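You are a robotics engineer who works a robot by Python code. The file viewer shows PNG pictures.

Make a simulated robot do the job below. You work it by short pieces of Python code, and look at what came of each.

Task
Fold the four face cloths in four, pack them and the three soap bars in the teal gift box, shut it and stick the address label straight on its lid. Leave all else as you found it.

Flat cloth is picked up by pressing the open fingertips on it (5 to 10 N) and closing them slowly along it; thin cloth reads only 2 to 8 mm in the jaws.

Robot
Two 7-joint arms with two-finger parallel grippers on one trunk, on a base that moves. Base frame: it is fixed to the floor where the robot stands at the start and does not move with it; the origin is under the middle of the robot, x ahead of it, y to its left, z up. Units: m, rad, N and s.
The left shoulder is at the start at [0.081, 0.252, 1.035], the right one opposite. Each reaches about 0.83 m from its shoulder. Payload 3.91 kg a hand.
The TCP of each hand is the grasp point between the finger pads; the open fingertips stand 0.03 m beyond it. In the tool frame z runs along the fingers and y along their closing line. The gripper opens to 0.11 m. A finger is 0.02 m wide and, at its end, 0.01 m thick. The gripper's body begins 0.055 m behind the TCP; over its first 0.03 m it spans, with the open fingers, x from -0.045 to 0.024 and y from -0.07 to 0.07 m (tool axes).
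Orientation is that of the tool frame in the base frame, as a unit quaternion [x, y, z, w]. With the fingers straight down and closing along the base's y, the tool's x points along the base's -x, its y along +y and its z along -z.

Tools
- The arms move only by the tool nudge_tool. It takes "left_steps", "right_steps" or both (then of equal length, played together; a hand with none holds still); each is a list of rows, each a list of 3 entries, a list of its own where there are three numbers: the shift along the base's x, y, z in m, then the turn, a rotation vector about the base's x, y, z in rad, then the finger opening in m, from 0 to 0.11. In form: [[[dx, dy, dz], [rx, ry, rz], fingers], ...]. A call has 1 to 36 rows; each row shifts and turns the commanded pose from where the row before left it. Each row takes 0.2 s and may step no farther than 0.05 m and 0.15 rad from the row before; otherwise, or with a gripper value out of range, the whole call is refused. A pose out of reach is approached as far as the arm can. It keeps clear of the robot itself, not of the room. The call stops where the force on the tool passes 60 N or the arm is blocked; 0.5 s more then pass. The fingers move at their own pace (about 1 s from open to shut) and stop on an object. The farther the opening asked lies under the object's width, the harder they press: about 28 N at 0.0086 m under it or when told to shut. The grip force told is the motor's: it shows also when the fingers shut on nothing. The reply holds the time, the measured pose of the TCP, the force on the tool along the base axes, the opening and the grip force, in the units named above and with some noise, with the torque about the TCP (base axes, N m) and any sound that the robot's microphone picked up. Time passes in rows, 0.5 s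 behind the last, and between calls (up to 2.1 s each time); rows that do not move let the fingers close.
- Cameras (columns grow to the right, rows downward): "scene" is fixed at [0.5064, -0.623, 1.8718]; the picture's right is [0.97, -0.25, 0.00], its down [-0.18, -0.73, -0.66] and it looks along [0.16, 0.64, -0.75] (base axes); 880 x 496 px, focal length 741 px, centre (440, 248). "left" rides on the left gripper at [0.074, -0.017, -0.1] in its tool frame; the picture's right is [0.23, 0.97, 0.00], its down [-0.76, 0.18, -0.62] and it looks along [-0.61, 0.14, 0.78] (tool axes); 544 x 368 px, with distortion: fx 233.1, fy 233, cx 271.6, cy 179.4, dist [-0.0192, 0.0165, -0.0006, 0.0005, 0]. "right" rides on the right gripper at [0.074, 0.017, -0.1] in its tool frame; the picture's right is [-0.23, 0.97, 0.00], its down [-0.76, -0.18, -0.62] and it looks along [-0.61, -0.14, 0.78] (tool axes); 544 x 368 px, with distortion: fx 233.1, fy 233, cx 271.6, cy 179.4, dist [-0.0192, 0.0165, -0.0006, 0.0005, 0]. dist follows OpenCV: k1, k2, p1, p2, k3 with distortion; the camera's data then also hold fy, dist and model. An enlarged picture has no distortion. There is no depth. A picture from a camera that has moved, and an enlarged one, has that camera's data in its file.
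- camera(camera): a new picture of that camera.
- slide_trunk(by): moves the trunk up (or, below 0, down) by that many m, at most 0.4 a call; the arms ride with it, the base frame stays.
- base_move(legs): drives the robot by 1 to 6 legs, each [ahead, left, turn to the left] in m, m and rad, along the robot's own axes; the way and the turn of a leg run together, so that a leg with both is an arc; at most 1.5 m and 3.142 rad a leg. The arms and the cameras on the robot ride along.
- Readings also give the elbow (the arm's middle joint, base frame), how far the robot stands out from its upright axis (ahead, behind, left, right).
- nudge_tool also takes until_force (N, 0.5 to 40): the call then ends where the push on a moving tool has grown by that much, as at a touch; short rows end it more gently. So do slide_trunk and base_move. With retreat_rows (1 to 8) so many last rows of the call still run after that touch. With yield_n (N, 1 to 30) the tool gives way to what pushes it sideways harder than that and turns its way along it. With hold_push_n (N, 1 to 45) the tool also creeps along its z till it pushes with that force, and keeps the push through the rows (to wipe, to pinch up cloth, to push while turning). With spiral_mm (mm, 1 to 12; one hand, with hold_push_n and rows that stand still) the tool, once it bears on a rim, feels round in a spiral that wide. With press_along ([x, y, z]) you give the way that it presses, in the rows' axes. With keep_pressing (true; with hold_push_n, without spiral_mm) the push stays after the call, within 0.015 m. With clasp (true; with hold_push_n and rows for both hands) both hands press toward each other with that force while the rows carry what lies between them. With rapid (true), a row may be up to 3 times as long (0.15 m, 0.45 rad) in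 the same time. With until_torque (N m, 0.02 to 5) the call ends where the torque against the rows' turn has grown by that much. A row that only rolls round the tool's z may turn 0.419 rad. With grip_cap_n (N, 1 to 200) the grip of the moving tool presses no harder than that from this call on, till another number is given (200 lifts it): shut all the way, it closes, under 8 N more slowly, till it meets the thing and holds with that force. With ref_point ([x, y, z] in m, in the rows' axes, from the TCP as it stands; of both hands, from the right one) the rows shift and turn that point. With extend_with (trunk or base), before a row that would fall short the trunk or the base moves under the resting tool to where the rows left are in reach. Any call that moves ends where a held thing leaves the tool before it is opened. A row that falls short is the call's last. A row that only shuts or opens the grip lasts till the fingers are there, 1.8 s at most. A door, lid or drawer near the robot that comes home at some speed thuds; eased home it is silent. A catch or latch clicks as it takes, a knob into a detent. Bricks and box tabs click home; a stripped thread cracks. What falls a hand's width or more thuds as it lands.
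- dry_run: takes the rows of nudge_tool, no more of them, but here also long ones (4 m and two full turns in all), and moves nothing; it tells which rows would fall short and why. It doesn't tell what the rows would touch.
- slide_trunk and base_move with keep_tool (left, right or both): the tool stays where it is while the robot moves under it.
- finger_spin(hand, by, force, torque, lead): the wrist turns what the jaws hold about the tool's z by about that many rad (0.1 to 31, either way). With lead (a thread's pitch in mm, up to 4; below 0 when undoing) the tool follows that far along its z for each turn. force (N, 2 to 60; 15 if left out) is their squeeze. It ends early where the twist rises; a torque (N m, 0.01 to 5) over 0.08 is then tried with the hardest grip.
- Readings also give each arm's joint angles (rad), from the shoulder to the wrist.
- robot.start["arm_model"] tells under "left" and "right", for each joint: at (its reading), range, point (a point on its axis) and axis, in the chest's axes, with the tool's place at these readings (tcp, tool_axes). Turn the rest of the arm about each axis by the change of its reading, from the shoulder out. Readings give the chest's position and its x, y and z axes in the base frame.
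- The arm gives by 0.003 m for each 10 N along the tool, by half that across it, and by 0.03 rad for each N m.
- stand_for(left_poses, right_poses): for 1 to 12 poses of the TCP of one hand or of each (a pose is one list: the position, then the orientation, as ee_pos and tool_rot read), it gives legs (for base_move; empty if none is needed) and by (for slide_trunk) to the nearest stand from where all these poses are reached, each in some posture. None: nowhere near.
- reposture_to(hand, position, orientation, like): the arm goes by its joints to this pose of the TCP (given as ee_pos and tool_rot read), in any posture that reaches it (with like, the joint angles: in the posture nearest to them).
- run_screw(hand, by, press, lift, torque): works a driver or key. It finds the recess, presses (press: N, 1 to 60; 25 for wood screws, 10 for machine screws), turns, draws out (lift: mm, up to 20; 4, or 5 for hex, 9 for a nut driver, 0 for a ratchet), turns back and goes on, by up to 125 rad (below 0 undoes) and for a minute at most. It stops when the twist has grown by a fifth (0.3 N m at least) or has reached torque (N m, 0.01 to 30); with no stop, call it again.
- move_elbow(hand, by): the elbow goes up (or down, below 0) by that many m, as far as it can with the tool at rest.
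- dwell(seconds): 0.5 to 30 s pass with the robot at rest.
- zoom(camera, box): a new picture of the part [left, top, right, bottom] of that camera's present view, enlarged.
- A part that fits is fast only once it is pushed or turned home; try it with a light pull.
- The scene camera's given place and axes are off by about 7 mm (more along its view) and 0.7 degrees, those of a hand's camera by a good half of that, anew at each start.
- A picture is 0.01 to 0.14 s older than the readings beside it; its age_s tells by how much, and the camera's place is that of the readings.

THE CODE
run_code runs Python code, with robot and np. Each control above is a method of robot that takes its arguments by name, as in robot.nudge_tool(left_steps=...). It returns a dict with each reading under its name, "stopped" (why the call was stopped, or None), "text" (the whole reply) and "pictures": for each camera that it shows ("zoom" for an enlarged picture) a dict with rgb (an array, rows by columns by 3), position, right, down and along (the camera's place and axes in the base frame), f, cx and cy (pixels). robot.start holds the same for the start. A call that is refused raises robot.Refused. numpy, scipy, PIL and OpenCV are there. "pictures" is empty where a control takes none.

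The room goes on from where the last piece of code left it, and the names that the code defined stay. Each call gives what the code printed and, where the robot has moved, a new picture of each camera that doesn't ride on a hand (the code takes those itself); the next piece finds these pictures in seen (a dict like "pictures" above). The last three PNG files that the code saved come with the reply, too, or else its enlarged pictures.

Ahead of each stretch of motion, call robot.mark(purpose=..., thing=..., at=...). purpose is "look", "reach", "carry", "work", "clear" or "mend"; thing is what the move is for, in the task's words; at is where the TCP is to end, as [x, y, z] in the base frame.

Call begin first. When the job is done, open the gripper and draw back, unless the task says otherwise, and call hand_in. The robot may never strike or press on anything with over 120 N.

Request:
begin()

```text
The code runs in /workdir/runs/start0.
clock: 0.0
left_ee_pos: [0.3549, 0.5065, 0.9422]
left_tool_rot: [-0.002, 1.0, 0.0, 0.004]
left_contact_force: [0.0, 0.0, 0.0]
left_torque: [0.0, 0.0, 0.0]
left_gripper_width: 0.1099
left_grasp_force: 0.0
left_joint angles: [1.288, 1.838, -0.545, 2.046, -1.312, 1.62, -2.813]
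left_elbow: [0.054, 0.577, 1.107]
right_ee_pos: [0.4082, -0.1387, 1.038]
right_tool_rot: [-0.001, 1.0, 0.002, 0.0]
right_contact_force: [0.0, 0.0, 0.0]
right_torque: [0.0, 0.0, 0.0]
right_gripper_width: 0.1099
right_grasp_force: 0.1
right_joint angles: [2.634, 0.656, -1.497, 2.002, -1.073, 1.728, -1.742]
right_elbow: [0.332, -0.431, 1.165]
trunk travel left (down, up): [-0.296, 0.219]
robot x, y, heading: [-0.0017, -0.0008, -0.0]
stands out: [0.45, 0.32, 0.65, 0.5]
chest position: [0.0647, -0.0, 1.0458]
chest axes: [[0.8306, 0.0, -0.5568], [0.0, 1.0, 0.0], [0.5568, 0.0, 0.8306]]
at 0 s; pictures: scene
```

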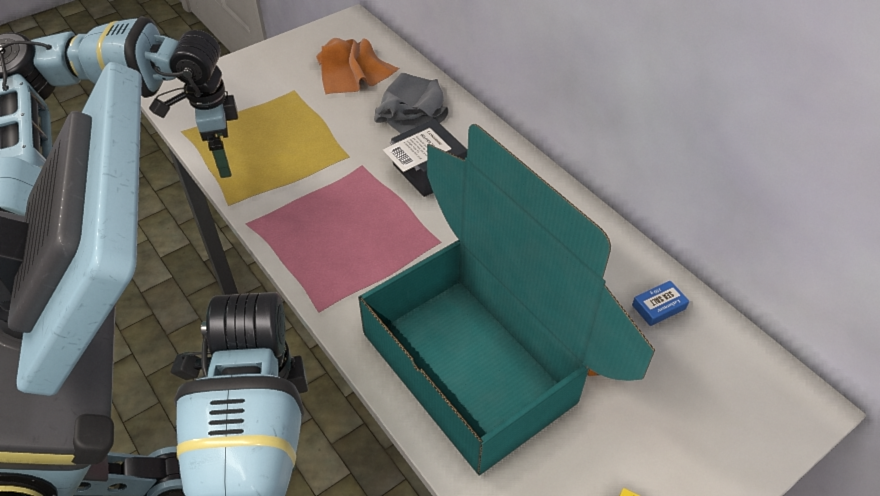

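```python
import numpy as np, cv2
from PIL import Image
print(robot.start.keys())
for k,v in robot.start.items():
    if k not in('pictures',): print(k, v)
for k,v in robot.start['pictures'].items():
    print(k,{a:b for a,b in v.items() if a!='rgb'})
L=robot.camera(camera='left'); R=robot.camera(camera='right')
print(L['text']); print(R['text'])
for r in (L,R):
    for k,v in r['pictures'].items():
        print(k,{a:b for a,b in v.items() if a!='rgb'})
        Image.fromarray(v['rgb']).resize((1088,736),Image.LANCZOS).save(k+'.png')
S=robot.start['pictures']['scene']
Image.fromarray(S['rgb']).resize((1760,992),Image.LANCZOS).save('scene.png')
```

```text
dict_keys(['stopped', 'text', 'clock', 'left_ee_pos', 'left_tool_rot', 'left_contact_force', 'left_torque', 'left_gripper_width', 'left_grasp_force', 'left_joint angles', 'left_elbow', 'right_ee_pos', 'right_tool_rot', 'right_contact_force', 'right_torque', 'right_gripper_width', 'right_grasp_force', 'right_joint angles', 'right_elbow', 'trunk travel left (down, up)', 'robot x, y, heading', 'stands out', 'chest position', 'chest axes', 'pictures', 'arm_model'])
stopped None
text clock: 0.0
left_ee_pos: [0.3549, 0.5065, 0.9422]
left_tool_rot: [-0.002, 1.0, 0.0, 0.004]
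left_contact_force: [0.0, 0.0, 0.0]
left_torque: [0.0, 0.0, 0.0]
left_gripper_width: 0.1099
left_grasp_force: 0.0
left_joint angles: [1.288, 1.838, -0.545, 2.046, -1.312, 1.62, -2.813]
left_elbow: [0.054, 0.577, 1.107]
right_ee_pos: [0.4082, -0.1387, 1.038]
right_tool_rot: [-0.001, 1.0, 0.002, 0.0]
right_contact_force: [0.0, 0.0, 0.0]
right_torque: [0.0, 0.0, 0.0]
right_gripper_width: 0.1099
right_grasp_force: 0.1
right_joint angles: [2.634, 0.656, -1.497, 2.002, -1.073, 1.728, -1.742]
right_elbow: [0.332, -0.431, 1.165]
trunk travel left (down, up): [-0.296, 0.219]
robot x, y, heading: [-0.0017, -0.0008, -0.0]
stands out: [0.45, 0.32, 0.65, 0.5]
chest position: [0.0647, -0.0, 1.0458]
chest axes: [[0.8306, 0.0, -0.5568], [0.0, 1.0, 0.0], [0.5568, 0.0, 0.8306]]
clock 0.0
left_ee_pos [0.3549, 0.5065, 0.9422]
left_tool_rot [-0.002, 1.0, 0.0, 0.004]
left_contact_force [0.0, 0.0, 0.0]
left_torque [0.0, 0.0, 0.0]
left_gripper_width 0.1099
left_grasp_force 0.0
left_joint angles [1.288, 1.838, -0.545, 2.046, -1.312, 1.62, -2.813]
left_elbow [0.054, 0.577, 1.107]
right_ee_pos [0.4082, -0.1387, 1.038]
right_tool_rot [-0.001, 1.0, 0.002, 0.0]
right_contact_force [0.0, 0.0, 0.0]
right_torque [0.0, 0.0, 0.0]
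right_gripper_width 0.1099
right_grasp_force 0.1
right_joint angles [2.634, 0.656, -1.497, 2.002, -1.073, 1.728, -1.742]
right_elbow [0.332, -0.431, 1.165]
trunk travel left (down, up) [-0.296, 0.219]
robot x, y, heading [-0.0017, -0.0008, -0.0]
stands out [0.45, 0.32, 0.65, 0.5]
chest position [0.0647, -0.0, 1.0458]
chest axes [[0.8306, 0.0, -0.5568], [0.0, 1.0, 0.0], [0.5568, 0.0, 0.8306]]
arm_model {'left': {'at': [1.28858, 1.83853, -0.54454, 2.0457, -1.31336, 1.61984, -2.81295], 'range': [[-1.15192, 2.96706], [-0.40143, 2.56563], [-2.56563, 2.56563], [0.03491, 2.51327], [-2.86234, 2.86234], [-2.00713, 2.00713], [-3.00197, 3.00197]], 'point': [[0.02, 0.182, 0.0], [0.02, 0.252, 0.0], [-0.0054, 0.3483, 0.0074], [-0.043, 0.5771, 0.045], [0.0343, 0.5733, 0.1127], [0.1919, 0.5066, 0.2324], [0.2229, 0.5066, 0.1869]], 'axis': [[0.0, -1.0, 0.0], [0.2786, 0.0, 0.9604], [0.2541, -0.9644, -0.0737], [0.6479, 0.2263, -0.7273], [-0.7548, 0.3191, -0.5731], [0.2641, 0.9476, 0.1799], [-0.5627, -0.0002, 0.8266]], 'slides': [False, False, False, False, False, False, False], 'tcp': [0.2989, 0.5067, 0.0753], 'tool_axes': [[-0.8266, -0.0034, -0.5627], [-0.0029, 1.0, -0.0018], [0.5627, 0.0002, -0.8266]]}, 'right': {'at': [2.63353, 0.65572, -1.49767, 2.00172, -1.07355, 1.72857, -1.74201], 'range': [[-1.15192, 2.96706], [-0.40143, 2.56563], [-2.56563, 2.56563], [0.03491, 2.51327], [-2.86234, 2.86234], [-2.00713, 2.00713], [-3.00197, 3.00197]], 'point': [[0.02, -0.182, 0.0], [0.02, -0.252, 0.0], [0.0585, -0.3129, 0.0691], [0.1553, -0.4312, 0.2475], [0.1736, -0.3423, 0.2956], [0.184, -0.139, 0.3428], [0.2146, -0.1389, 0.2971]], 'axis': [[0.0, -1.0, 0.0], [0.8737, 0.0, -0.4865], [0.3856, -0.6097, 0.6925], [-0.893, -0.0579, 0.4462], [0.0497, 0.9729, 0.2258], [-0.8191, 0.1691, -0.5482], [0.5566, 0.0027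, -0.8307]], 'slides': [False, False, False, False, False, False, False], 'tcp': [0.2897, -0.1385, 0.185], 'tool_axes': [[-0.8307, -0.0013, -0.5566], [-0.0026, 1.0, 0.0016], [0.5566, 0.0027, -0.8307]]}}
scene {'position': array([ 0.5064, -0.623 ,  1.8718]), 'right': array([ 0.9695, -0.2451,  0.    ]), 'down': array([-0.1849, -0.7316, -0.6562]), 'along': array([ 0.1608,  0.6362, -0.7546]), 'f': 741.1, 'cx': 440.0, 'cy': 248.0, 'age_s': 0.092}
right {'position': array([ 0.3346, -0.1221,  1.1391]), 'right': array([0.2264, 0.974 , 0.0039]), 'down': array([ 0.761 , -0.1795,  0.6234]), 'along': array([ 0.6079, -0.1381, -0.7819]), 'f': 233.1, 'cx': 271.6, 'cy': 179.4, 'fy': 233.0, 'dist': array([-0.0192,  0.0165, -0.0006,  0.0005,  0.    ]), 'model': 'radial', 'age_s': 0.074}
left {'position': array([0.2802, 0.4891, 1.0415]), 'right': array([-2.302e-01,  9.732e-01, -9.000e-04]), 'down': array([0.7557, 0.1794, 0.6298]), 'along': array([ 0.6131,  0.1443, -0.7768]), 'f': 233.1, 'cx': 271.6, 'cy': 179.4, 'fy': 233.0, 'dist': array([-0.0192,  0.0165, -0.0006,  0.0005,  0.    ]), 'model': 'radial', 'age_s': 0.08}
taken
taken
left {'position': array([0.2802, 0.4891, 1.0415]), 'right': array([-2.302e-01,  9.732e-01, -9.000e-04]), 'down': array([0.7557, 0.1794, 0.6298]), 'along': array([ 0.6131,  0.1443, -0.7768]), 'f': 233.1, 'cx': 271.6, 'cy': 179.4, 'fy': 233.0, 'dist': array([-0.0192,  0.0165, -0.0006,  0.0005,  0.    ]), 'model': 'radial', 'age_s': 0.08}
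right {'position': array([ 0.3346, -0.1221,  1.1391]), 'right': array([0.2264, 0.974 , 0.0039]), 'down': array([ 0.761 , -0.1795,  0.6234]), 'along': array([ 0.6079, -0.1381, -0.7819]), 'f': 233.1, 'cx': 271.6, 'cy': 179.4, 'fy': 233.0, 'dist': array([-0.0192,  0.0165, -0.0006,  0.0005,  0.    ]), 'model': 'radial', 'age_s': 0.074}
at 0 s; pictures: left.png, right.png, scene.png
```

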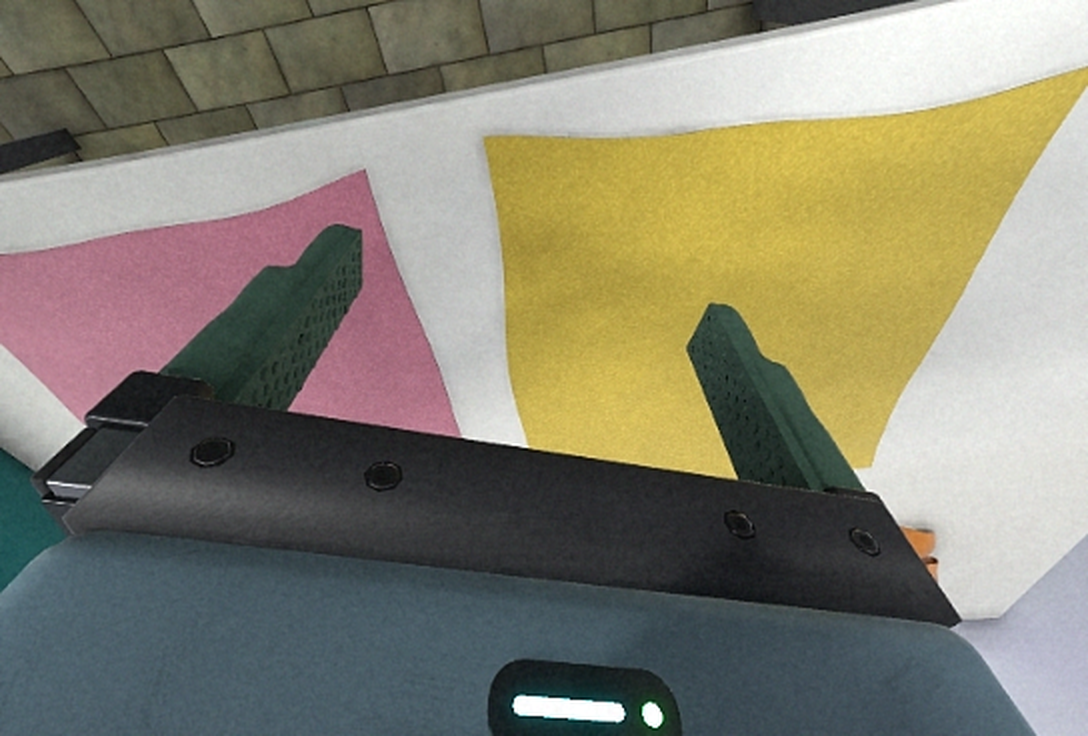

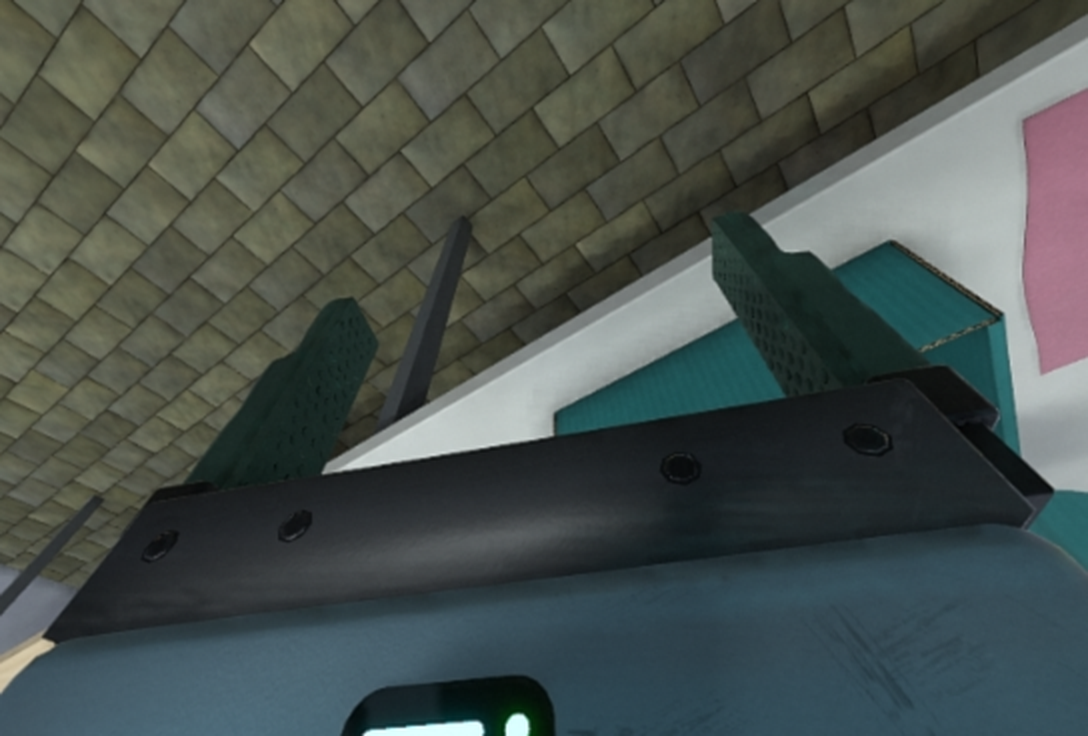

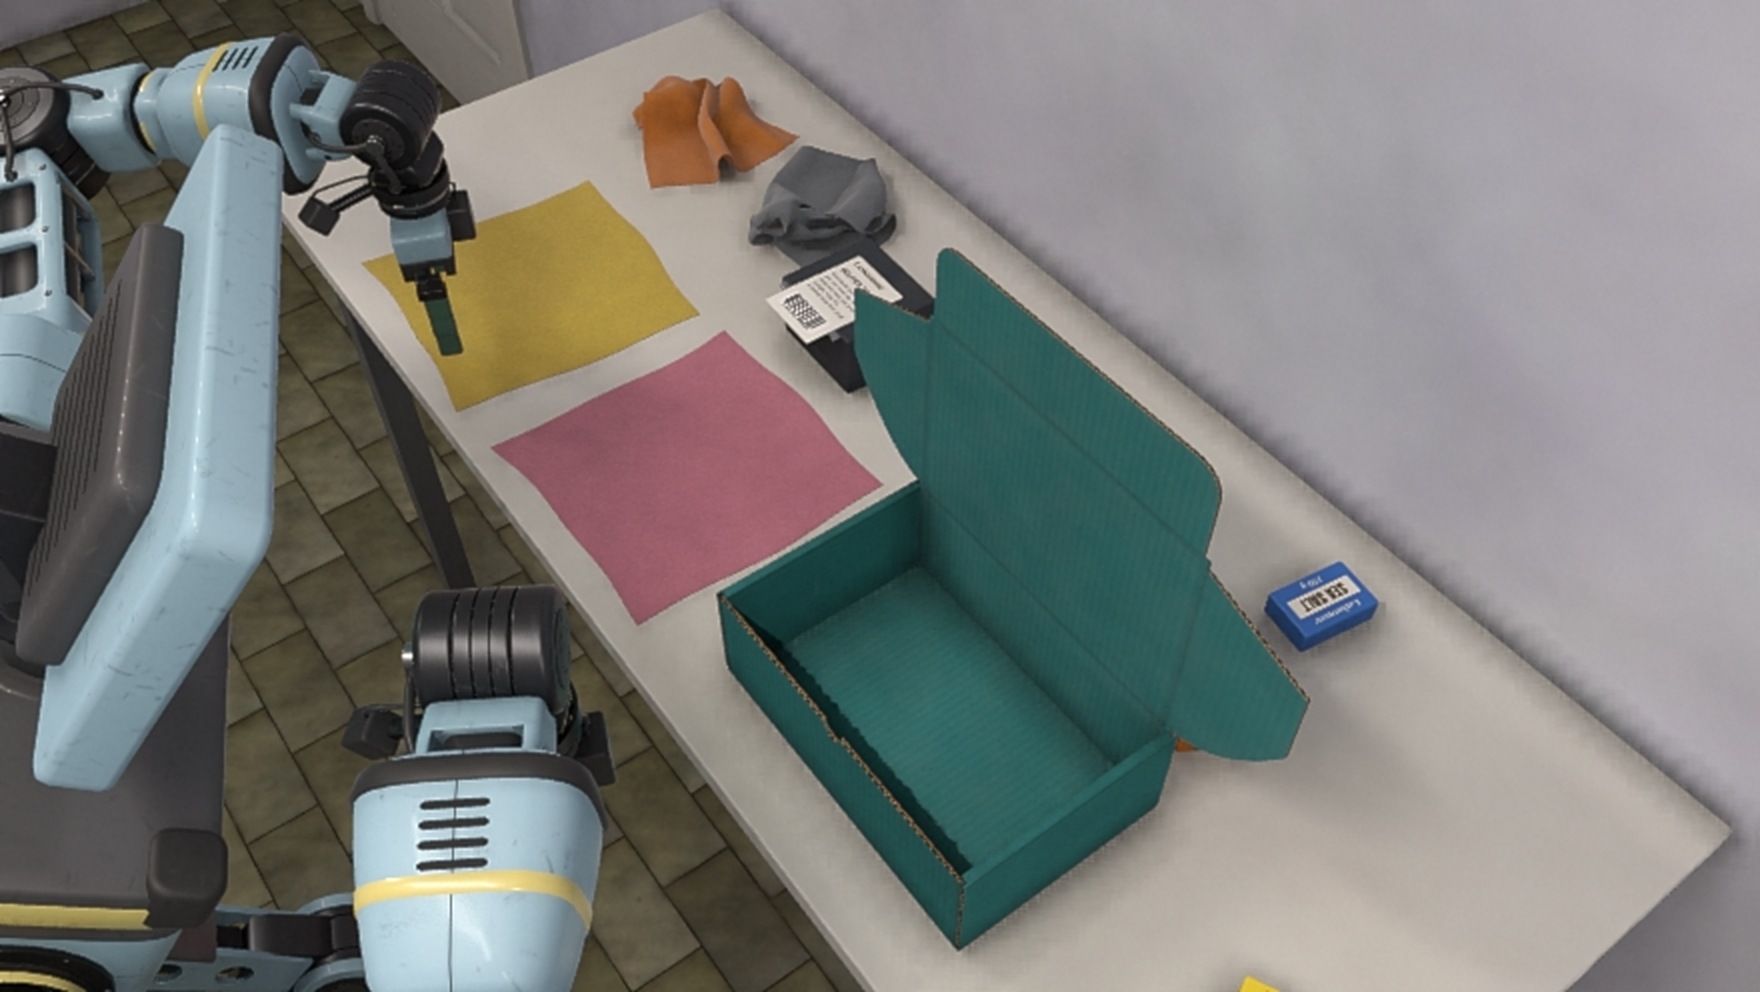

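```python
def zoom(cam, box, name=None):
    r=robot.zoom(camera=cam, box=box); p=r['pictures']['zoom']
    if name: Image.fromarray(p['rgb']).save(name)
    return p
z1=zoom('scene',[340,110,680,490],'z1.png')
print({a:b for a,b in z1.items() if a!='rgb'}, z1['rgb'].shape)
z2=zoom('scene',[300,20,500,210],'z2.png')
z3=zoom('scene',[540,260,720,496],'z3.png')
```

```text
{'position': array([ 0.5064, -0.623 ,  1.8718]), 'right': array([ 0.9695, -0.2451,  0.    ]), 'down': array([-0.1849, -0.7316, -0.6562]), 'along': array([ 0.1608,  0.6362, -0.7546]), 'f': 967.4, 'cx': 348.6, 'cy': 180.1, 'age_s': 0.092} (496, 880, 3)
at 0 s; pictures: z1.png, z2.png, z3.png
```

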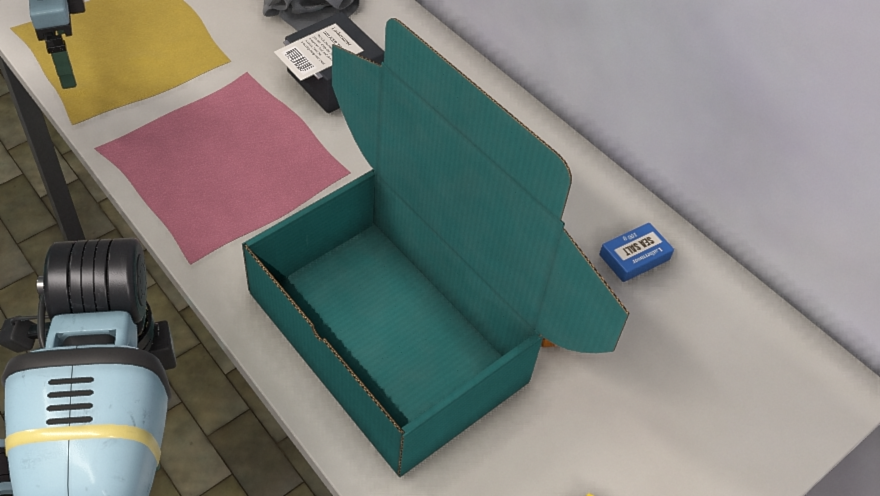

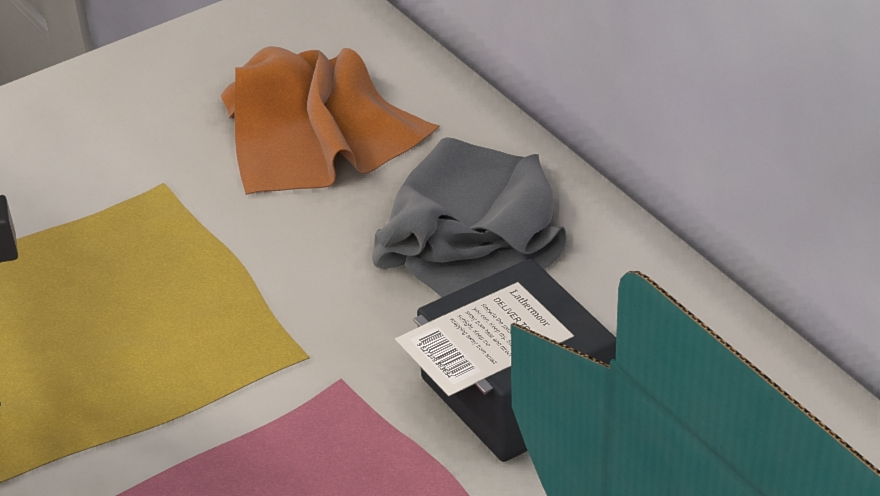

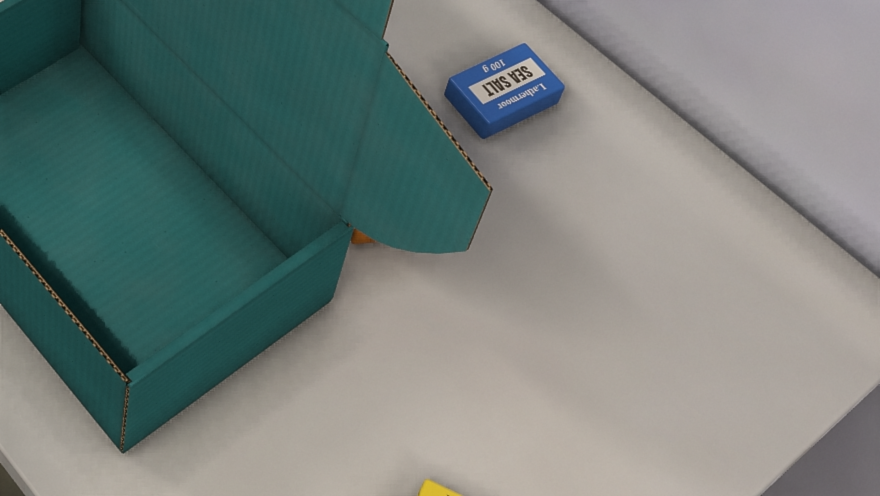

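```python
from scipy.spatial.transform import Rotation as Rot
np.set_printoptions(precision=4, suppress=True)
def ray(p,u,v):
    f=p['f']; fy=p.get('fy',f)
    if 'dist' in p and p['dist'] is not None:
        K=np.array([[f,0,p['cx']],[0,fy,p['cy']],[0,0,1.]])
        x,y=cv2.undistortPoints(np.array([[[u,v]]],float),K,np.array(p['dist'],float))[0,0]
    else: x,y=(u-p['cx'])/f,(v-p['cy'])/fy
    d=np.array(p['along'])+x*np.array(p['right'])+y*np.array(p['down'])
    return np.array(p['position']),d/np.linalg.norm(d)
def onz(p,u,v,z):
    o,d=ray(p,u,v); return o+d*(z-o[2])/d[2]
def tri(*obs):
    A=np.zeros((3,3));b=np.zeros(3);rs=[]
    for p,u,v in obs:
        o,d=ray(p,u,v);M=np.eye(3)-np.outer(d,d);A+=M;b+=M@o;rs.append((M,o))
    X=np.linalg.solve(A,b); return X,[round(float(np.linalg.norm(M@(X-o))),4) for M,o in rs]
def proj(p,X):
    X=np.atleast_2d(np.array(X,float))-p['position']
    c=np.stack([X@p['right'],X@p['down'],X@p['along']],1)
    f=p['f'];fy=p.get('fy',f)
    if 'dist' in p and p['dist'] is not None:
        K=np.array([[f,0,p['cx']],[0,fy,p['cy']],[0,0,1.]])
        return cv2.projectPoints(c,np.zeros(3),np.zeros(3),K,np.array(p['dist'],float))[0][:,0]
    return np.stack([c[:,0]/c[:,2]*f+p['cx'],c[:,1]/c[:,2]*fy+p['cy']],1)
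Lp=L['pictures']['left'];Rp=R['pictures']['right']
print('yellow near right',tri((S,458/2,410/2),(Lp,485/2,137/2)))
print('yellow near left',tri((S,363/2,263/2),(Lp,1090/2,68/2)))
print('yellow far left',tri((S,589/2,181/2),(Lp,871/2,466/2)))
print('pink near left',tri((S,492/2,448/2),(Lp,366/2,170/2)))
print('pink near right',tri((S,638/2,624/2),(Rp,1023/2,120/2)))
print('pink far right',tri((S,882/2,485/2),(Rp,1043/2,374/2)))
print('box near left top',tri((S,720/2,595/2),(Rp,1003/2,316/2)))
print('box near left bot',tri((S,727/2,667/2),(Rp,891/2,240/2)))
print('box near right bot',tri((S,959/2,949/2),(Rp,555/2,411/2)))
a=zoom('scene',[340,270,500,400],'z1.png')
b=zoom('scene',[370,100,490,210],'z2.png')
c=zoom('scene',[530,230,670,400],'z3.png')
```

```text
yellow near right (array([0.3462, 0.4779, 0.8141]), [0.0068, 0.0068])
yellow near left (array([0.2673, 0.6868, 0.8476]), [0.0074, 0.0074])
yellow far left (array([0.5234, 0.8317, 0.8   ]), [0.0051, 0.0051])
pink near left (array([0.375 , 0.4231, 0.8087]), [0.006, 0.006])
pink near right (array([0.489 , 0.2076, 0.7655]), [0.0043, 0.0043])
pink far right (array([0.7434, 0.3009, 0.7868]), [0.0033, 0.0033])
box near left top (array([0.5604, 0.1284, 0.8921]), [0.0014, 0.0014])
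box near left bot (array([0.5578, 0.1265, 0.7834]), [0.0058, 0.0058])
box near right bot (array([ 0.6769, -0.1809,  0.7979]), [0.0079, 0.0079])
at 0 s; pictures: z1.png, z2.png, z3.png
```

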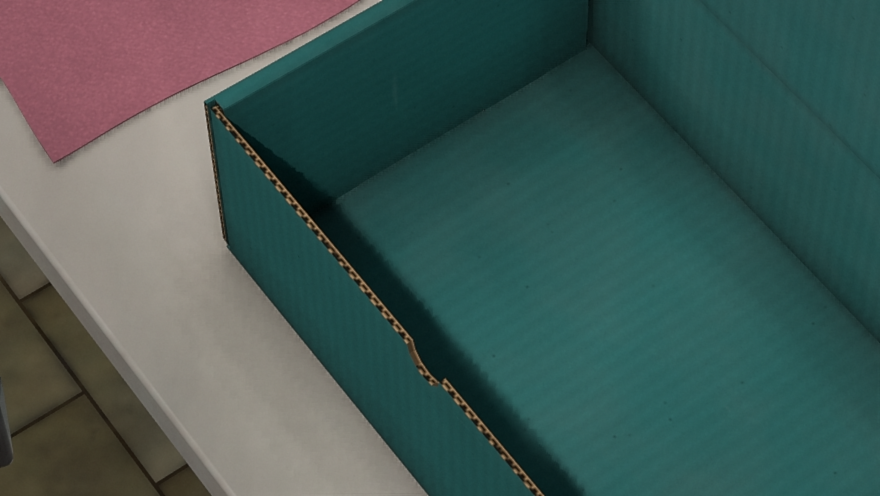

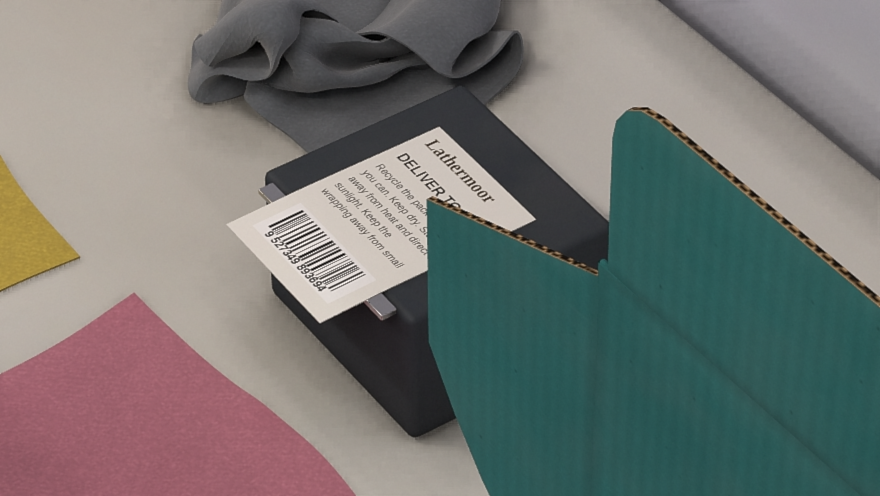

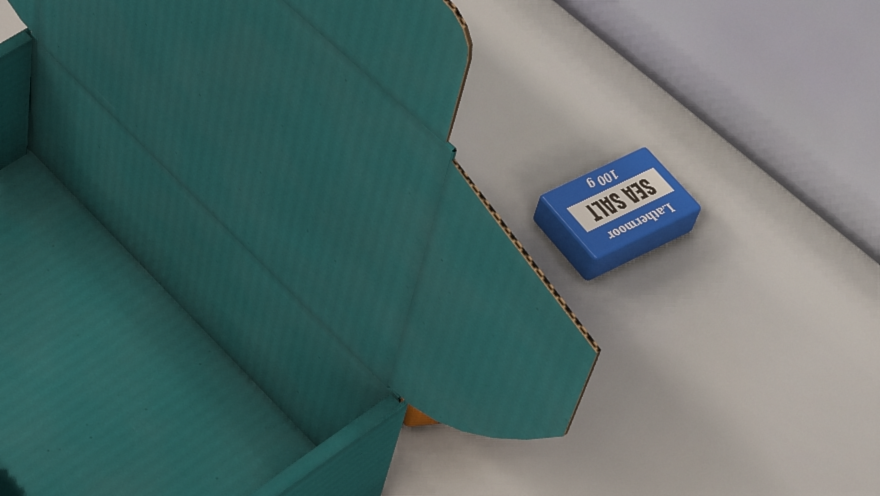

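```python
ZT=0.79
pts=dict(y_nr=(458,410),y_nl=(363,263),y_fl=(589,181),y_fr=(699,314),p_nl=(492,448),p_nr=(638,624),p_fr=(882,485),p_fl=(724,331),
 b_nl=(727,667),b_nr=(959,949),b_fr=(1160,802),t_fl=(718,8),t_fr=(1731,828),t_n1=(285,215),t_n2=(870,990),t_l=(445,112),t_r=(1575,990),ysoap=(1246,980),osoap=(1184,746),bsoap=(1305,650),disp=(850,391))
for k,(u,v) in pts.items(): print(k,onz(S,u/2,v/2,ZT))
def topview(p,z,x0,x1,y0,y1,res=0.001,grid=0.05,name=None,frame=None):
    # picture: up = +x, left = +y (of frame)
    xs=np.arange(x1,x0,-res); ys=np.arange(y1,y0,-res)
    X,Y=np.meshgrid(xs,ys,indexing='ij')
    P=np.stack([X.ravel(),Y.ravel(),np.full(X.size,z)],1)
    if frame is not None: P=frame(P)
    c=P-p['position']; c=np.stack([c@p['right'],c@p['down'],c@p['along']],1)
    x=c[:,0]/c[:,2]; y=c[:,1]/c[:,2]
    if p.get('dist') is not None:
        k1,k2,p1,p2,k3=p['dist']; r2=x*x+y*y; s=1+k1*r2+k2*r2*r2
        x,y=x*s+2*p1*x*y+p2*(r2+2*x*x), y*s+p1*(r2+2*y*y)+2*p2*x*y
    u=x*p['f']+p['cx']; v=y*p.get('fy',p['f'])+p['cy']
    u[c[:,2]<=0]=-10
    im=cv2.remap(p['rgb'],u.reshape(X.shape).astype(np.float32),v.reshape(X.shape).astype(np.float32),cv2.INTER_CUBIC)
    if grid:
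        ov=im.copy()
        for g in np.arange(np.ceil(x0/grid)*grid,x1,grid):
            r=int(round((x1-g)/res)); cv2.line(ov,(0,r),(im.shape[1],r),(0,255,255),1); cv2.putText(im,'%.2f'%g,(2,r-2),0,0.4,(255,0,0),1); cv2.putText(ov,'%.2f'%g,(2,r-2),0,0.4,(255,0,0),1)
        for g in np.arange(np.ceil(y0/grid)*grid,y1,grid):
            r=int(round((y1-g)/res)); cv2.line(ov,(r,0),(r,im.shape[0]),(0,255,255),1); cv2.putText(im,'%.2f'%g,(r+2,12),0,0.4,(255,0,0),1); cv2.putText(ov,'%.2f'%g,(r+2,12),0,0.4,(255,0,0),1)
        im=cv2.addWeighted(im,0.7,ov,0.3,0)
    if name: Image.fromarray(im).save(name)
    return im
topview(S,ZT,0.1,1.45,-0.55,1.3,res=0.00125,grid=0.1,name='top.png');
```

```text
y_nr [0.3486 0.507  0.79  ]
y_nl [0.2601 0.7664 0.79  ]
y_fl [0.5236 0.8539 0.79  ]
y_fr [0.6109 0.5903 0.79  ]
p_nl [0.3781 0.4451 0.79  ]
p_nr [0.4885 0.1945 0.79  ]
p_fr [0.7423 0.3023 0.79  ]
p_fl [0.6323 0.557  0.79  ]
b_nl [0.5577 0.1289 0.79  ]
b_nr [ 0.683  -0.1705  0.79  ]
b_fr [ 0.878  -0.0896  0.79  ]
t_fl [0.7388 1.1926 0.79  ]
t_fr [ 1.3175 -0.2251  0.79  ]
t_n1 [0.1745 0.8761 0.79  ]
t_n2 [ 0.6094 -0.1851  0.79  ]
t_l [0.3661 1.0382 0.79  ]
t_r [ 1.1219 -0.3146  0.79  ]
ysoap [ 0.8858 -0.247   0.79  ]
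osoap [ 0.917  -0.0447  0.79  ]
bsoap [1.0581 0.0211 0.79  ]
disp [0.7421 0.4357 0.79  ]
at 0 s; pictures: top.png
```

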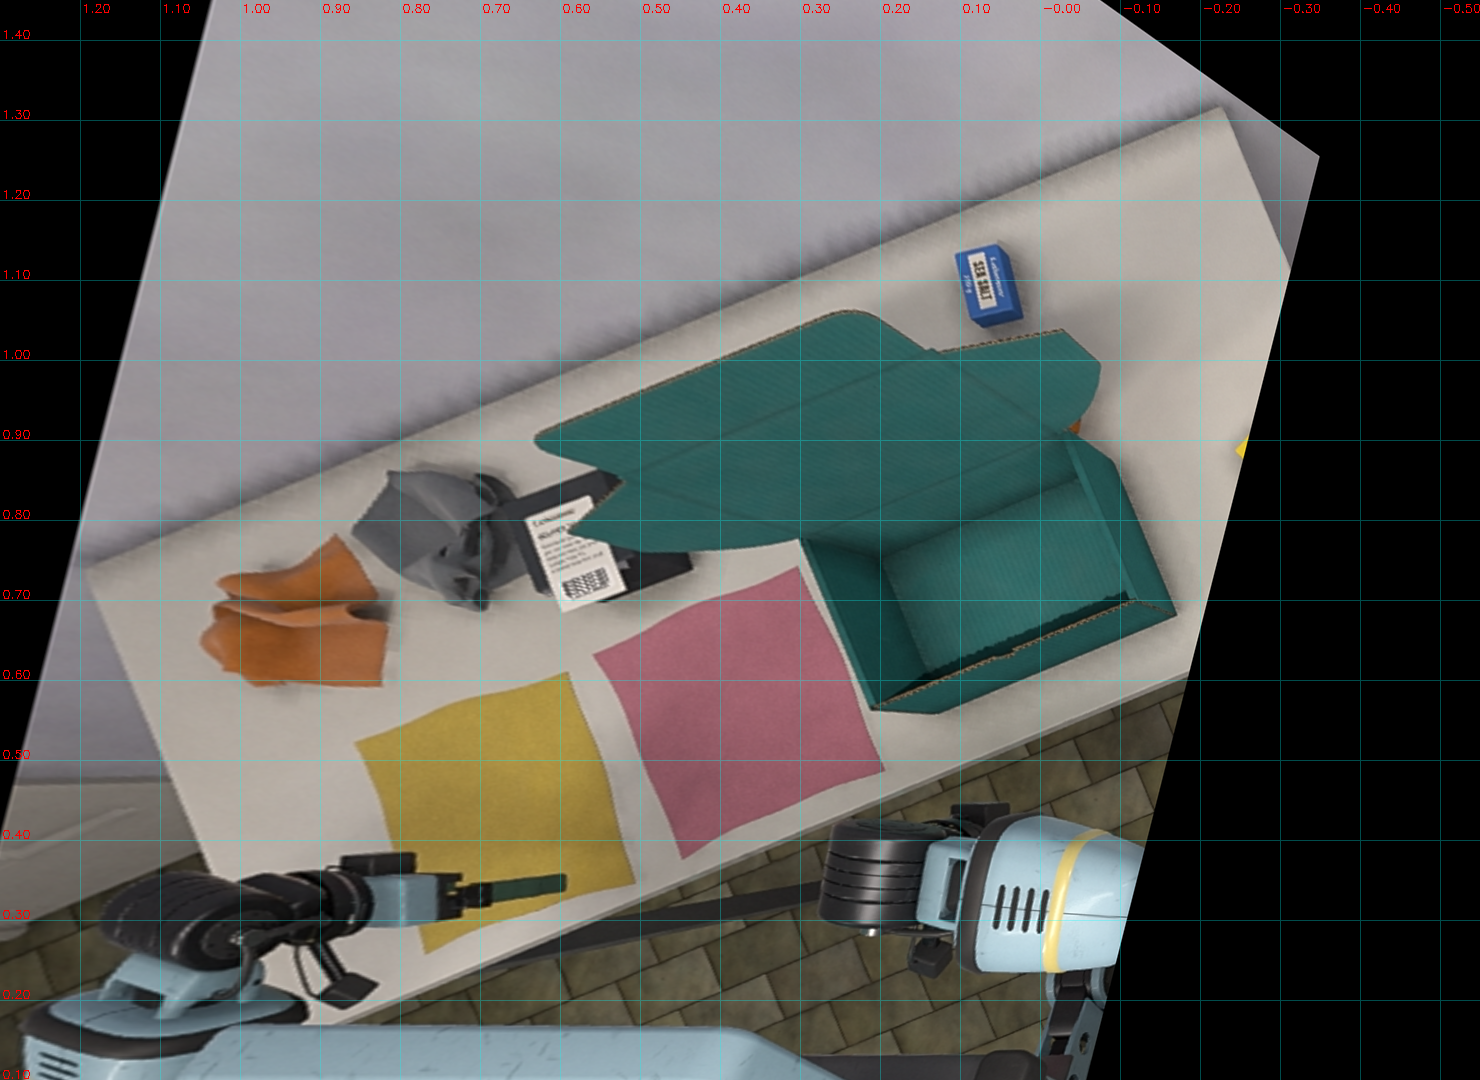

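```python
zoom('scene',[0,0,320,496],'z1.png')
zoom('scene',[130,20,280,190],'z2.png')
zoom('scene',[0,330,320,496],'z3.png')
TH=np.arctan2(1.3175-0.7388,1.1926+0.2251); print(TH, np.degrees(TH))
RT=Rot.from_euler('z',TH).as_matrix()
def T2B(P): return np.array(P,float)@RT.T
def B2T(P): return np.array(P,float)@RT
for k,(u,v) in pts.items(): print(k,B2T(onz(S,u/2,v/2,ZT)))
print([a for a in dir(robot) if not a.startswith('_')])
```

```text
0.3875521863714018 22.205104620148827
y_nr [0.5144 0.3376 0.79  ]
y_nl [0.5305 0.6113 0.79  ]
y_fl [0.8074 0.5927 0.79  ]
y_fr [0.7887 0.3157 0.79  ]
p_nl [0.5182 0.2692 0.79  ]
p_nr [ 0.5257 -0.0046  0.79  ]
p_fr [ 0.8015 -0.0006  0.79  ]
p_fl [0.796  0.2767 0.79  ]
b_nl [ 0.5651 -0.0914  0.79  ]
b_nr [ 0.568 -0.416  0.79 ]
b_fr [ 0.7791 -0.4148  0.79  ]
t_fl [1.1348 0.8249 0.79  ]
t_fr [ 1.1348 -0.7063  0.79  ]
t_n1 [0.4927 0.7452 0.79  ]
t_n2 [ 0.4942 -0.4016  0.79  ]
t_l [0.7313 0.8228 0.79  ]
t_r [ 0.9198 -0.7153  0.79  ]
ysoap [ 0.7268 -0.5634  0.79  ]
osoap [ 0.8321 -0.388   0.79  ]
bsoap [ 0.9876 -0.3803  0.79  ]
disp [0.8517 0.1229 0.79  ]
['Refused', 'start']
at 0 s; pictures: z1.png, z2.png, z3.png
```

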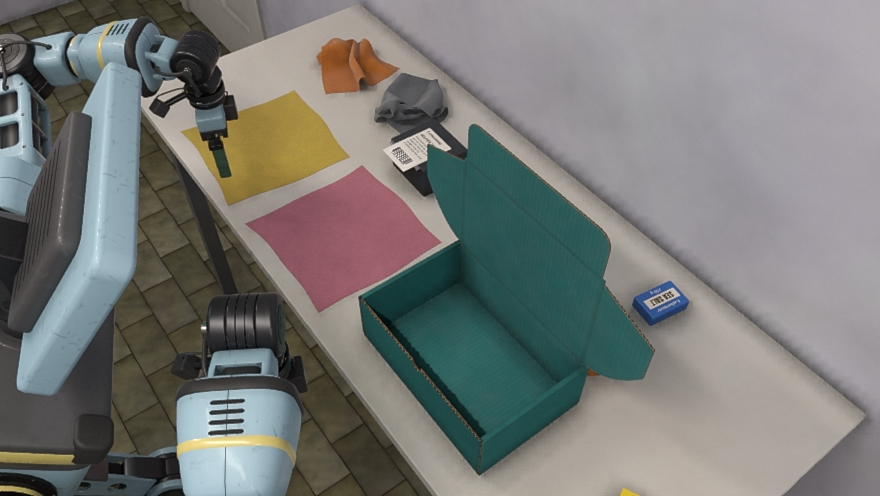

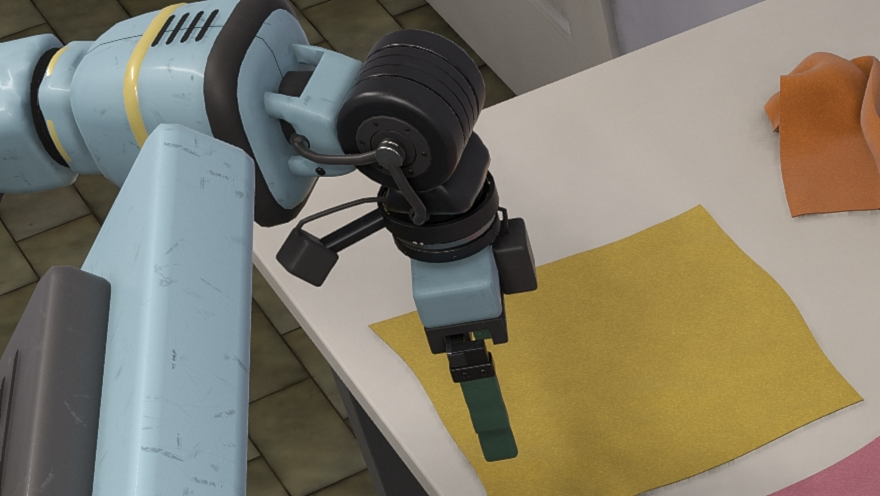

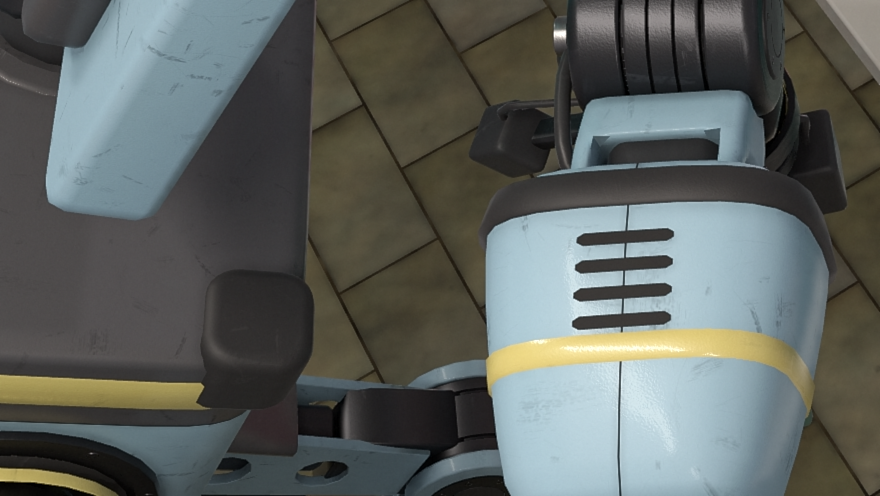

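```python
zo=zoom('scene',[300,25,415,100],'z1.png')
zg=zoom('scene',[360,65,470,135],'z2.png')
zl=zoom('left',[130,50,330,190],'z3.png')
AM=robot.start['arm_model']
def fk(arm,q,chest_p,chest_R,full=False):
    m=AM[arm]; Rr=np.eye(3); t=np.zeros(3); P=[];A=[]
    for i in range(7):
        p=np.array(m['point'][i]); a=np.array(m['axis'][i]); a=a/np.linalg.norm(a)
        P.append(Rr@p+t); A.append(Rr@a)
        Ri=Rot.from_rotvec(a*(q[i]-m['at'][i])).as_matrix()
        t=Rr@(p-Ri@p)+t; Rr=Rr@Ri
    tcp=Rr@np.array(m['tcp'])+t; Rt=Rr@np.array(m['tool_axes']).T
    if full: return chest_p+chest_R@tcp, chest_R@Rt, chest_p+np.array(P)@chest_R.T, np.array(A)@chest_R.T
    return chest_p+chest_R@tcp, chest_R@Rt
st=robot.start
cp=np.array(st['chest position']); cR=np.array(st['chest axes']).T
for arm in('left','right'):
    p,Rt,P,A=fk(arm,st[arm+'_joint angles'],cp,cR,True); print(p,Rot.from_matrix(Rt).as_quat()); print(P); print(A)
print(onz(S,112,425,0.3),onz(S,112,425,0.4))
```

```text
[0.3547 0.5063 0.9415] [-0.0014  1.     -0.0008  0.0027]
[[0.0813 0.182  1.0347]
 [0.0813 0.252  1.0347]
 [0.0644 0.3483 1.0549]
 [0.0542 0.5771 1.107 ]
 [0.1561 0.5733 1.1201]
 [0.3536 0.5065 1.1316]
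 [0.354  0.5064 1.0765]]
[[ 0.     -1.      0.    ]
 [ 0.7665  0.      0.6421]
 [ 0.1696 -0.9645 -0.2024]
 [ 0.1323  0.2258 -0.9651]
 [-0.9459  0.3196 -0.0549]
 [ 0.3201  0.9474  0.0002]
 [-0.0055  0.0015  0.9999]]
[ 0.4082 -0.1384  1.0385] [-0.0008  1.      0.0019  0.0001]
[[ 0.0813 -0.182   1.0347]
 [ 0.0813 -0.252   1.0347]
 [ 0.1517 -0.3129  1.0706]
 [ 0.3314 -0.4313  1.165 ]
 [ 0.3733 -0.3424  1.1949]
 [ 0.4082 -0.1391  1.2284]
 [ 0.4082 -0.1389  1.1734]]
[[ 0.     -1.      0.    ]
 [ 0.4552  0.     -0.8903]
 [ 0.7055 -0.6099  0.3607]
 [-0.4941 -0.0584  0.8674]
 [ 0.1666  0.9729  0.1605]
 [-0.9856  0.1688  0.0005]
 [ 0.0002  0.0038 -1.    ]]
[-0.0325  0.36    0.3   ] [0.0018 0.2975 0.4   ]
at 0 s; pictures: z1.png, z2.png, z3.png
```

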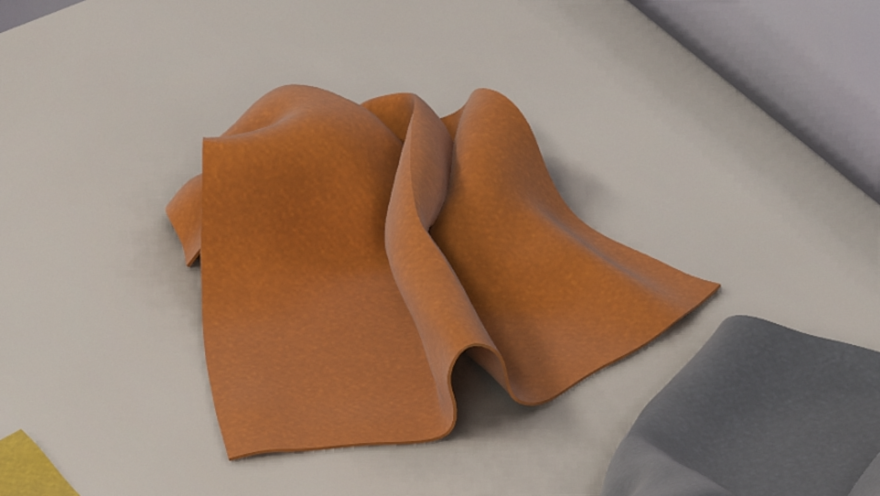

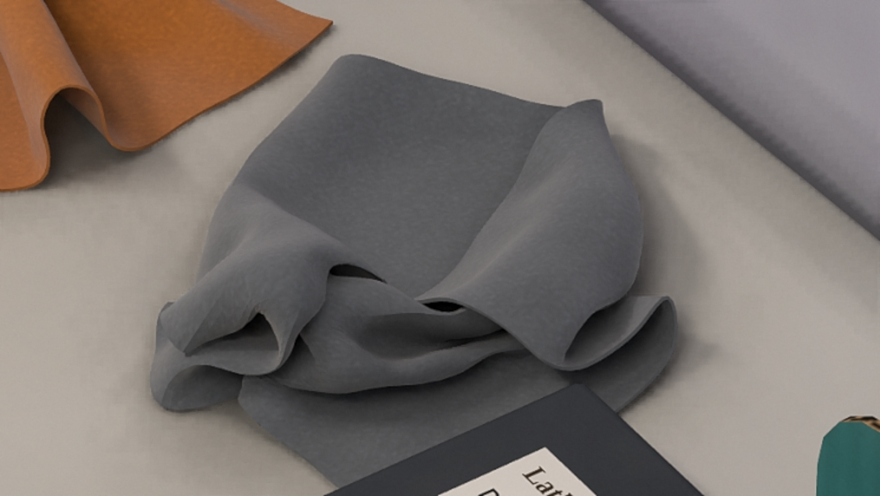

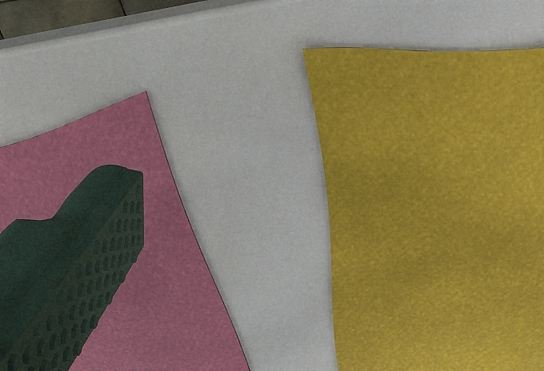

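```python
from scipy.spatial.transform import Slerp
from scipy.interpolate import PchipInterpolator
ST={}
def upd(r,show=True):
    for k,v in r.items():
        if k not in('text','pictures'): ST[k]=v
    if show:
        s='t=%.1f stopped=%s'%(ST['clock'],r.get('stopped'))
        for a in('left','right'):
            p,Rm=pose(a)
            s+='\n %s T=%s z=%s x=%s w=%.4f g=%.1f F=%s elb=%s q=%s'%(a[0],p,np.round(Rm[:,2],2),np.round(Rm[:,0],2),ST[a+'_gripper_width'],ST[a+'_grasp_force'],np.round(B2T(ST[a+'_contact_force']),1),np.round(B2T(ST[a+'_elbow']),2),np.round(ST[a+'_joint angles'],2))
        print(s)
        known=('clock','left_','right_','trunk travel','robot x','stands out','chest ')
        ex=[l for l in r['text'].split('\n') if not l.startswith(known)]
        if ex: print(' |',' | '.join(ex))
    return r
def pose(a):
    return B2T(ST[a+'_ee_pos']), RT.T@Rot.from_quat(ST[a+'_tool_rot']).as_matrix()
upd(robot.start)
def Rdown(psi,rx=0,ry=0):
    # tool down, its x at heading psi (deg, table frame), then turned by rx, ry (deg) about the table's X, Y
    c,s=np.cos(np.radians(psi)),np.sin(np.radians(psi))
    R0=np.array([[c,s,0],[s,-c,0],[0,0,-1.]])
    return Rot.from_rotvec(np.radians([rx,ry,0])).as_matrix()@R0
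def quatB(Rm): return Rot.from_matrix(RT@Rm).as_quat()
def mark(purpose,thing,atT): robot.mark(purpose=purpose,thing=thing,at=[float(x) for x in T2B(atT)])
def base_leg(X,Y,head):
    x,y,h=ST['robot x, y, heading']; g=T2B([X,Y,0])[:2]-np.array([x,y]); th=TH+np.radians(head)-h
    d=np.array([[np.cos(h),np.sin(h)],[-np.sin(h),np.cos(h)]])@g
    if abs(th)>1e-4:
        V=np.array([[np.sin(th),-(1-np.cos(th))],[1-np.cos(th),np.sin(th)]])/th; d=np.linalg.solve(V,d)
    return [float(d[0]),float(d[1]),float(th)]
def baseT():
    x,y,h=ST['robot x, y, heading']; return B2T([x,y,0])[:2], np.degrees(h-TH)
print(base_leg(0.17,0.30,0))
def P7(p,Rm): return [float(x) for x in list(T2B(p))+list(quatB(Rm))]
r=robot.stand_for(left_poses=[P7([0.66,0.25,0.82],Rdown(270)),P7([0.66,0.58,0.82],Rdown(270)),P7([0.9,0.6,0.82],Rdown(270))],right_poses=[P7([0.66,0.02,0.82],Rdown(90)),P7([0.66,0.35,0.82],Rdown(90)),P7([1.0,0.35,0.82],Rdown(90))])
print(r['text'])
```

```text
t=0.0 stopped=None
 l T=[0.52   0.3348 0.9422] z=[ 0.01 -0.   -1.  ] x=[-0.93  0.37 -0.01] w=0.1099 g=0.0 F=[0. 0. 0.] elb=[0.27 0.51 1.11] q=[ 1.29  1.84 -0.55  2.05 -1.31  1.62 -2.81]
 r T=[ 0.3255 -0.2827  1.038 ] z=[ 0.  0. -1.] x=[-0.93  0.38 -0.  ] w=0.1099 g=0.1 F=[0. 0. 0.] elb=[ 0.14 -0.52  1.16] q=[ 2.63  0.66 -1.5   2.   -1.07  1.73 -1.74]
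[0.11156772949307513, 0.3296381274413972, 0.3875521863714018]
legs: None
by: None
at 0 s; pictures: scene
```

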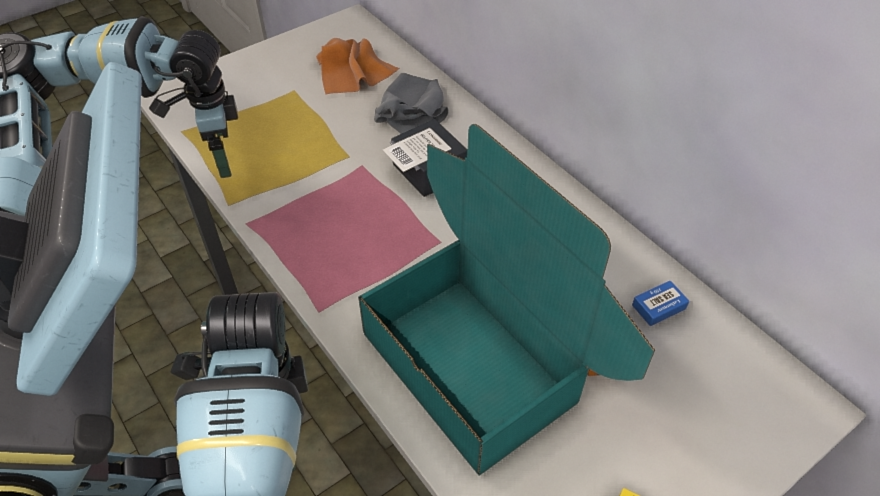

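```python
def standq(l=None,r=None):
    kw={}
    if l: kw['left_poses']=[P7(*x) for x in l]
    if r: kw['right_poses']=[P7(*x) for x in r]
    o=robot.stand_for(**kw)
    if o.get('legs') is None: return None
    x,y,h=ST['robot x, y, heading']; p=np.array([x,y])
    for u,v,th in o['legs']:
        V=np.eye(2) if abs(th)<1e-6 else np.array([[np.sin(th),-(1-np.cos(th))],[1-np.cos(th),np.sin(th)]])/th
        p=p+np.array([[np.cos(h),-np.sin(h)],[np.sin(h),np.cos(h)]])@V@[u,v]; h+=th
    return B2T([*p,0])[:2],round(np.degrees(h-TH),1),o['by'],o['legs']
print(standq([([0.66,0.25,0.82],Rdown(270)),([0.66,0.58,0.82],Rdown(270))],[([0.66,0.02,0.82],Rdown(90)),([0.66,0.35,0.82],Rdown(90))]))
for X in (0.8,0.85,0.9,0.95,1.0,1.05):
    print(X,standq(None,[([X,-0.3,0.82],Rdown(90))]), standq(None,[([X,-0.3,0.82],Rdown(90,0,-30))]))
```

```text
(array([0.2093, 0.3187]), np.float64(-7.2), 0.0, [[0.075, 0.375, 0.0], [0.0, 0.0, 0.262]])
0.8 (array([ 0.3042, -0.044 ]), np.float64(-22.2), 0.0, [[0.3, 0.075, 0.0]]) (array([ 0.2348, -0.0157]), np.float64(-22.2), 0.0, [[0.225, 0.075, 0.0]])
0.85 (array([ 0.3042, -0.044 ]), np.float64(-7.2), 0.0, [[0.3, 0.075, 0.0], [0.0, 0.0, 0.262]]) (array([ 0.2759, -0.1135]), np.float64(-22.2), 0.0, [[0.3, 0.0, 0.0]])
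0.9 (array([0.3609, 0.0948]), np.float64(-7.2), 0.0, [[0.3, 0.225, 0.0], [0.0, 0.0, 0.262]]) (array([0.3326, 0.0254]), np.float64(-22.2), 0.0, [[0.3, 0.15, 0.0]])
0.95 (array([0.3326, 0.0254]), np.float64(7.8), 0.0, [[0.3, 0.15, 0.0], [0.0, 0.0, 0.524]]) (array([ 0.3042, -0.044 ]), np.float64(-7.2), 0.0, [[0.3, 0.075, 0.0], [0.0, 0.0, 0.262]])
1.0 (array([ 0.3737, -0.0724]), np.float64(7.8), 0.0, [[0.375, 0.075, 0.0], [0.0, 0.0, 0.524]]) (array([0.3609, 0.0948]), np.float64(-7.2), 0.0, [[0.3, 0.225, 0.0], [0.0, 0.0, 0.262]])
1.05 (array([ 0.317 , -0.2113]), np.float64(37.8), 0.0, [[0.375, -0.075, 0.0], [0.0, 0.0, 1.047]]) (array([0.3326, 0.0254]), np.float64(7.8), 0.0, [[0.3, 0.15, 0.0], [0.0, 0.0, 0.524]])
at 0 s; pictures: scene
```

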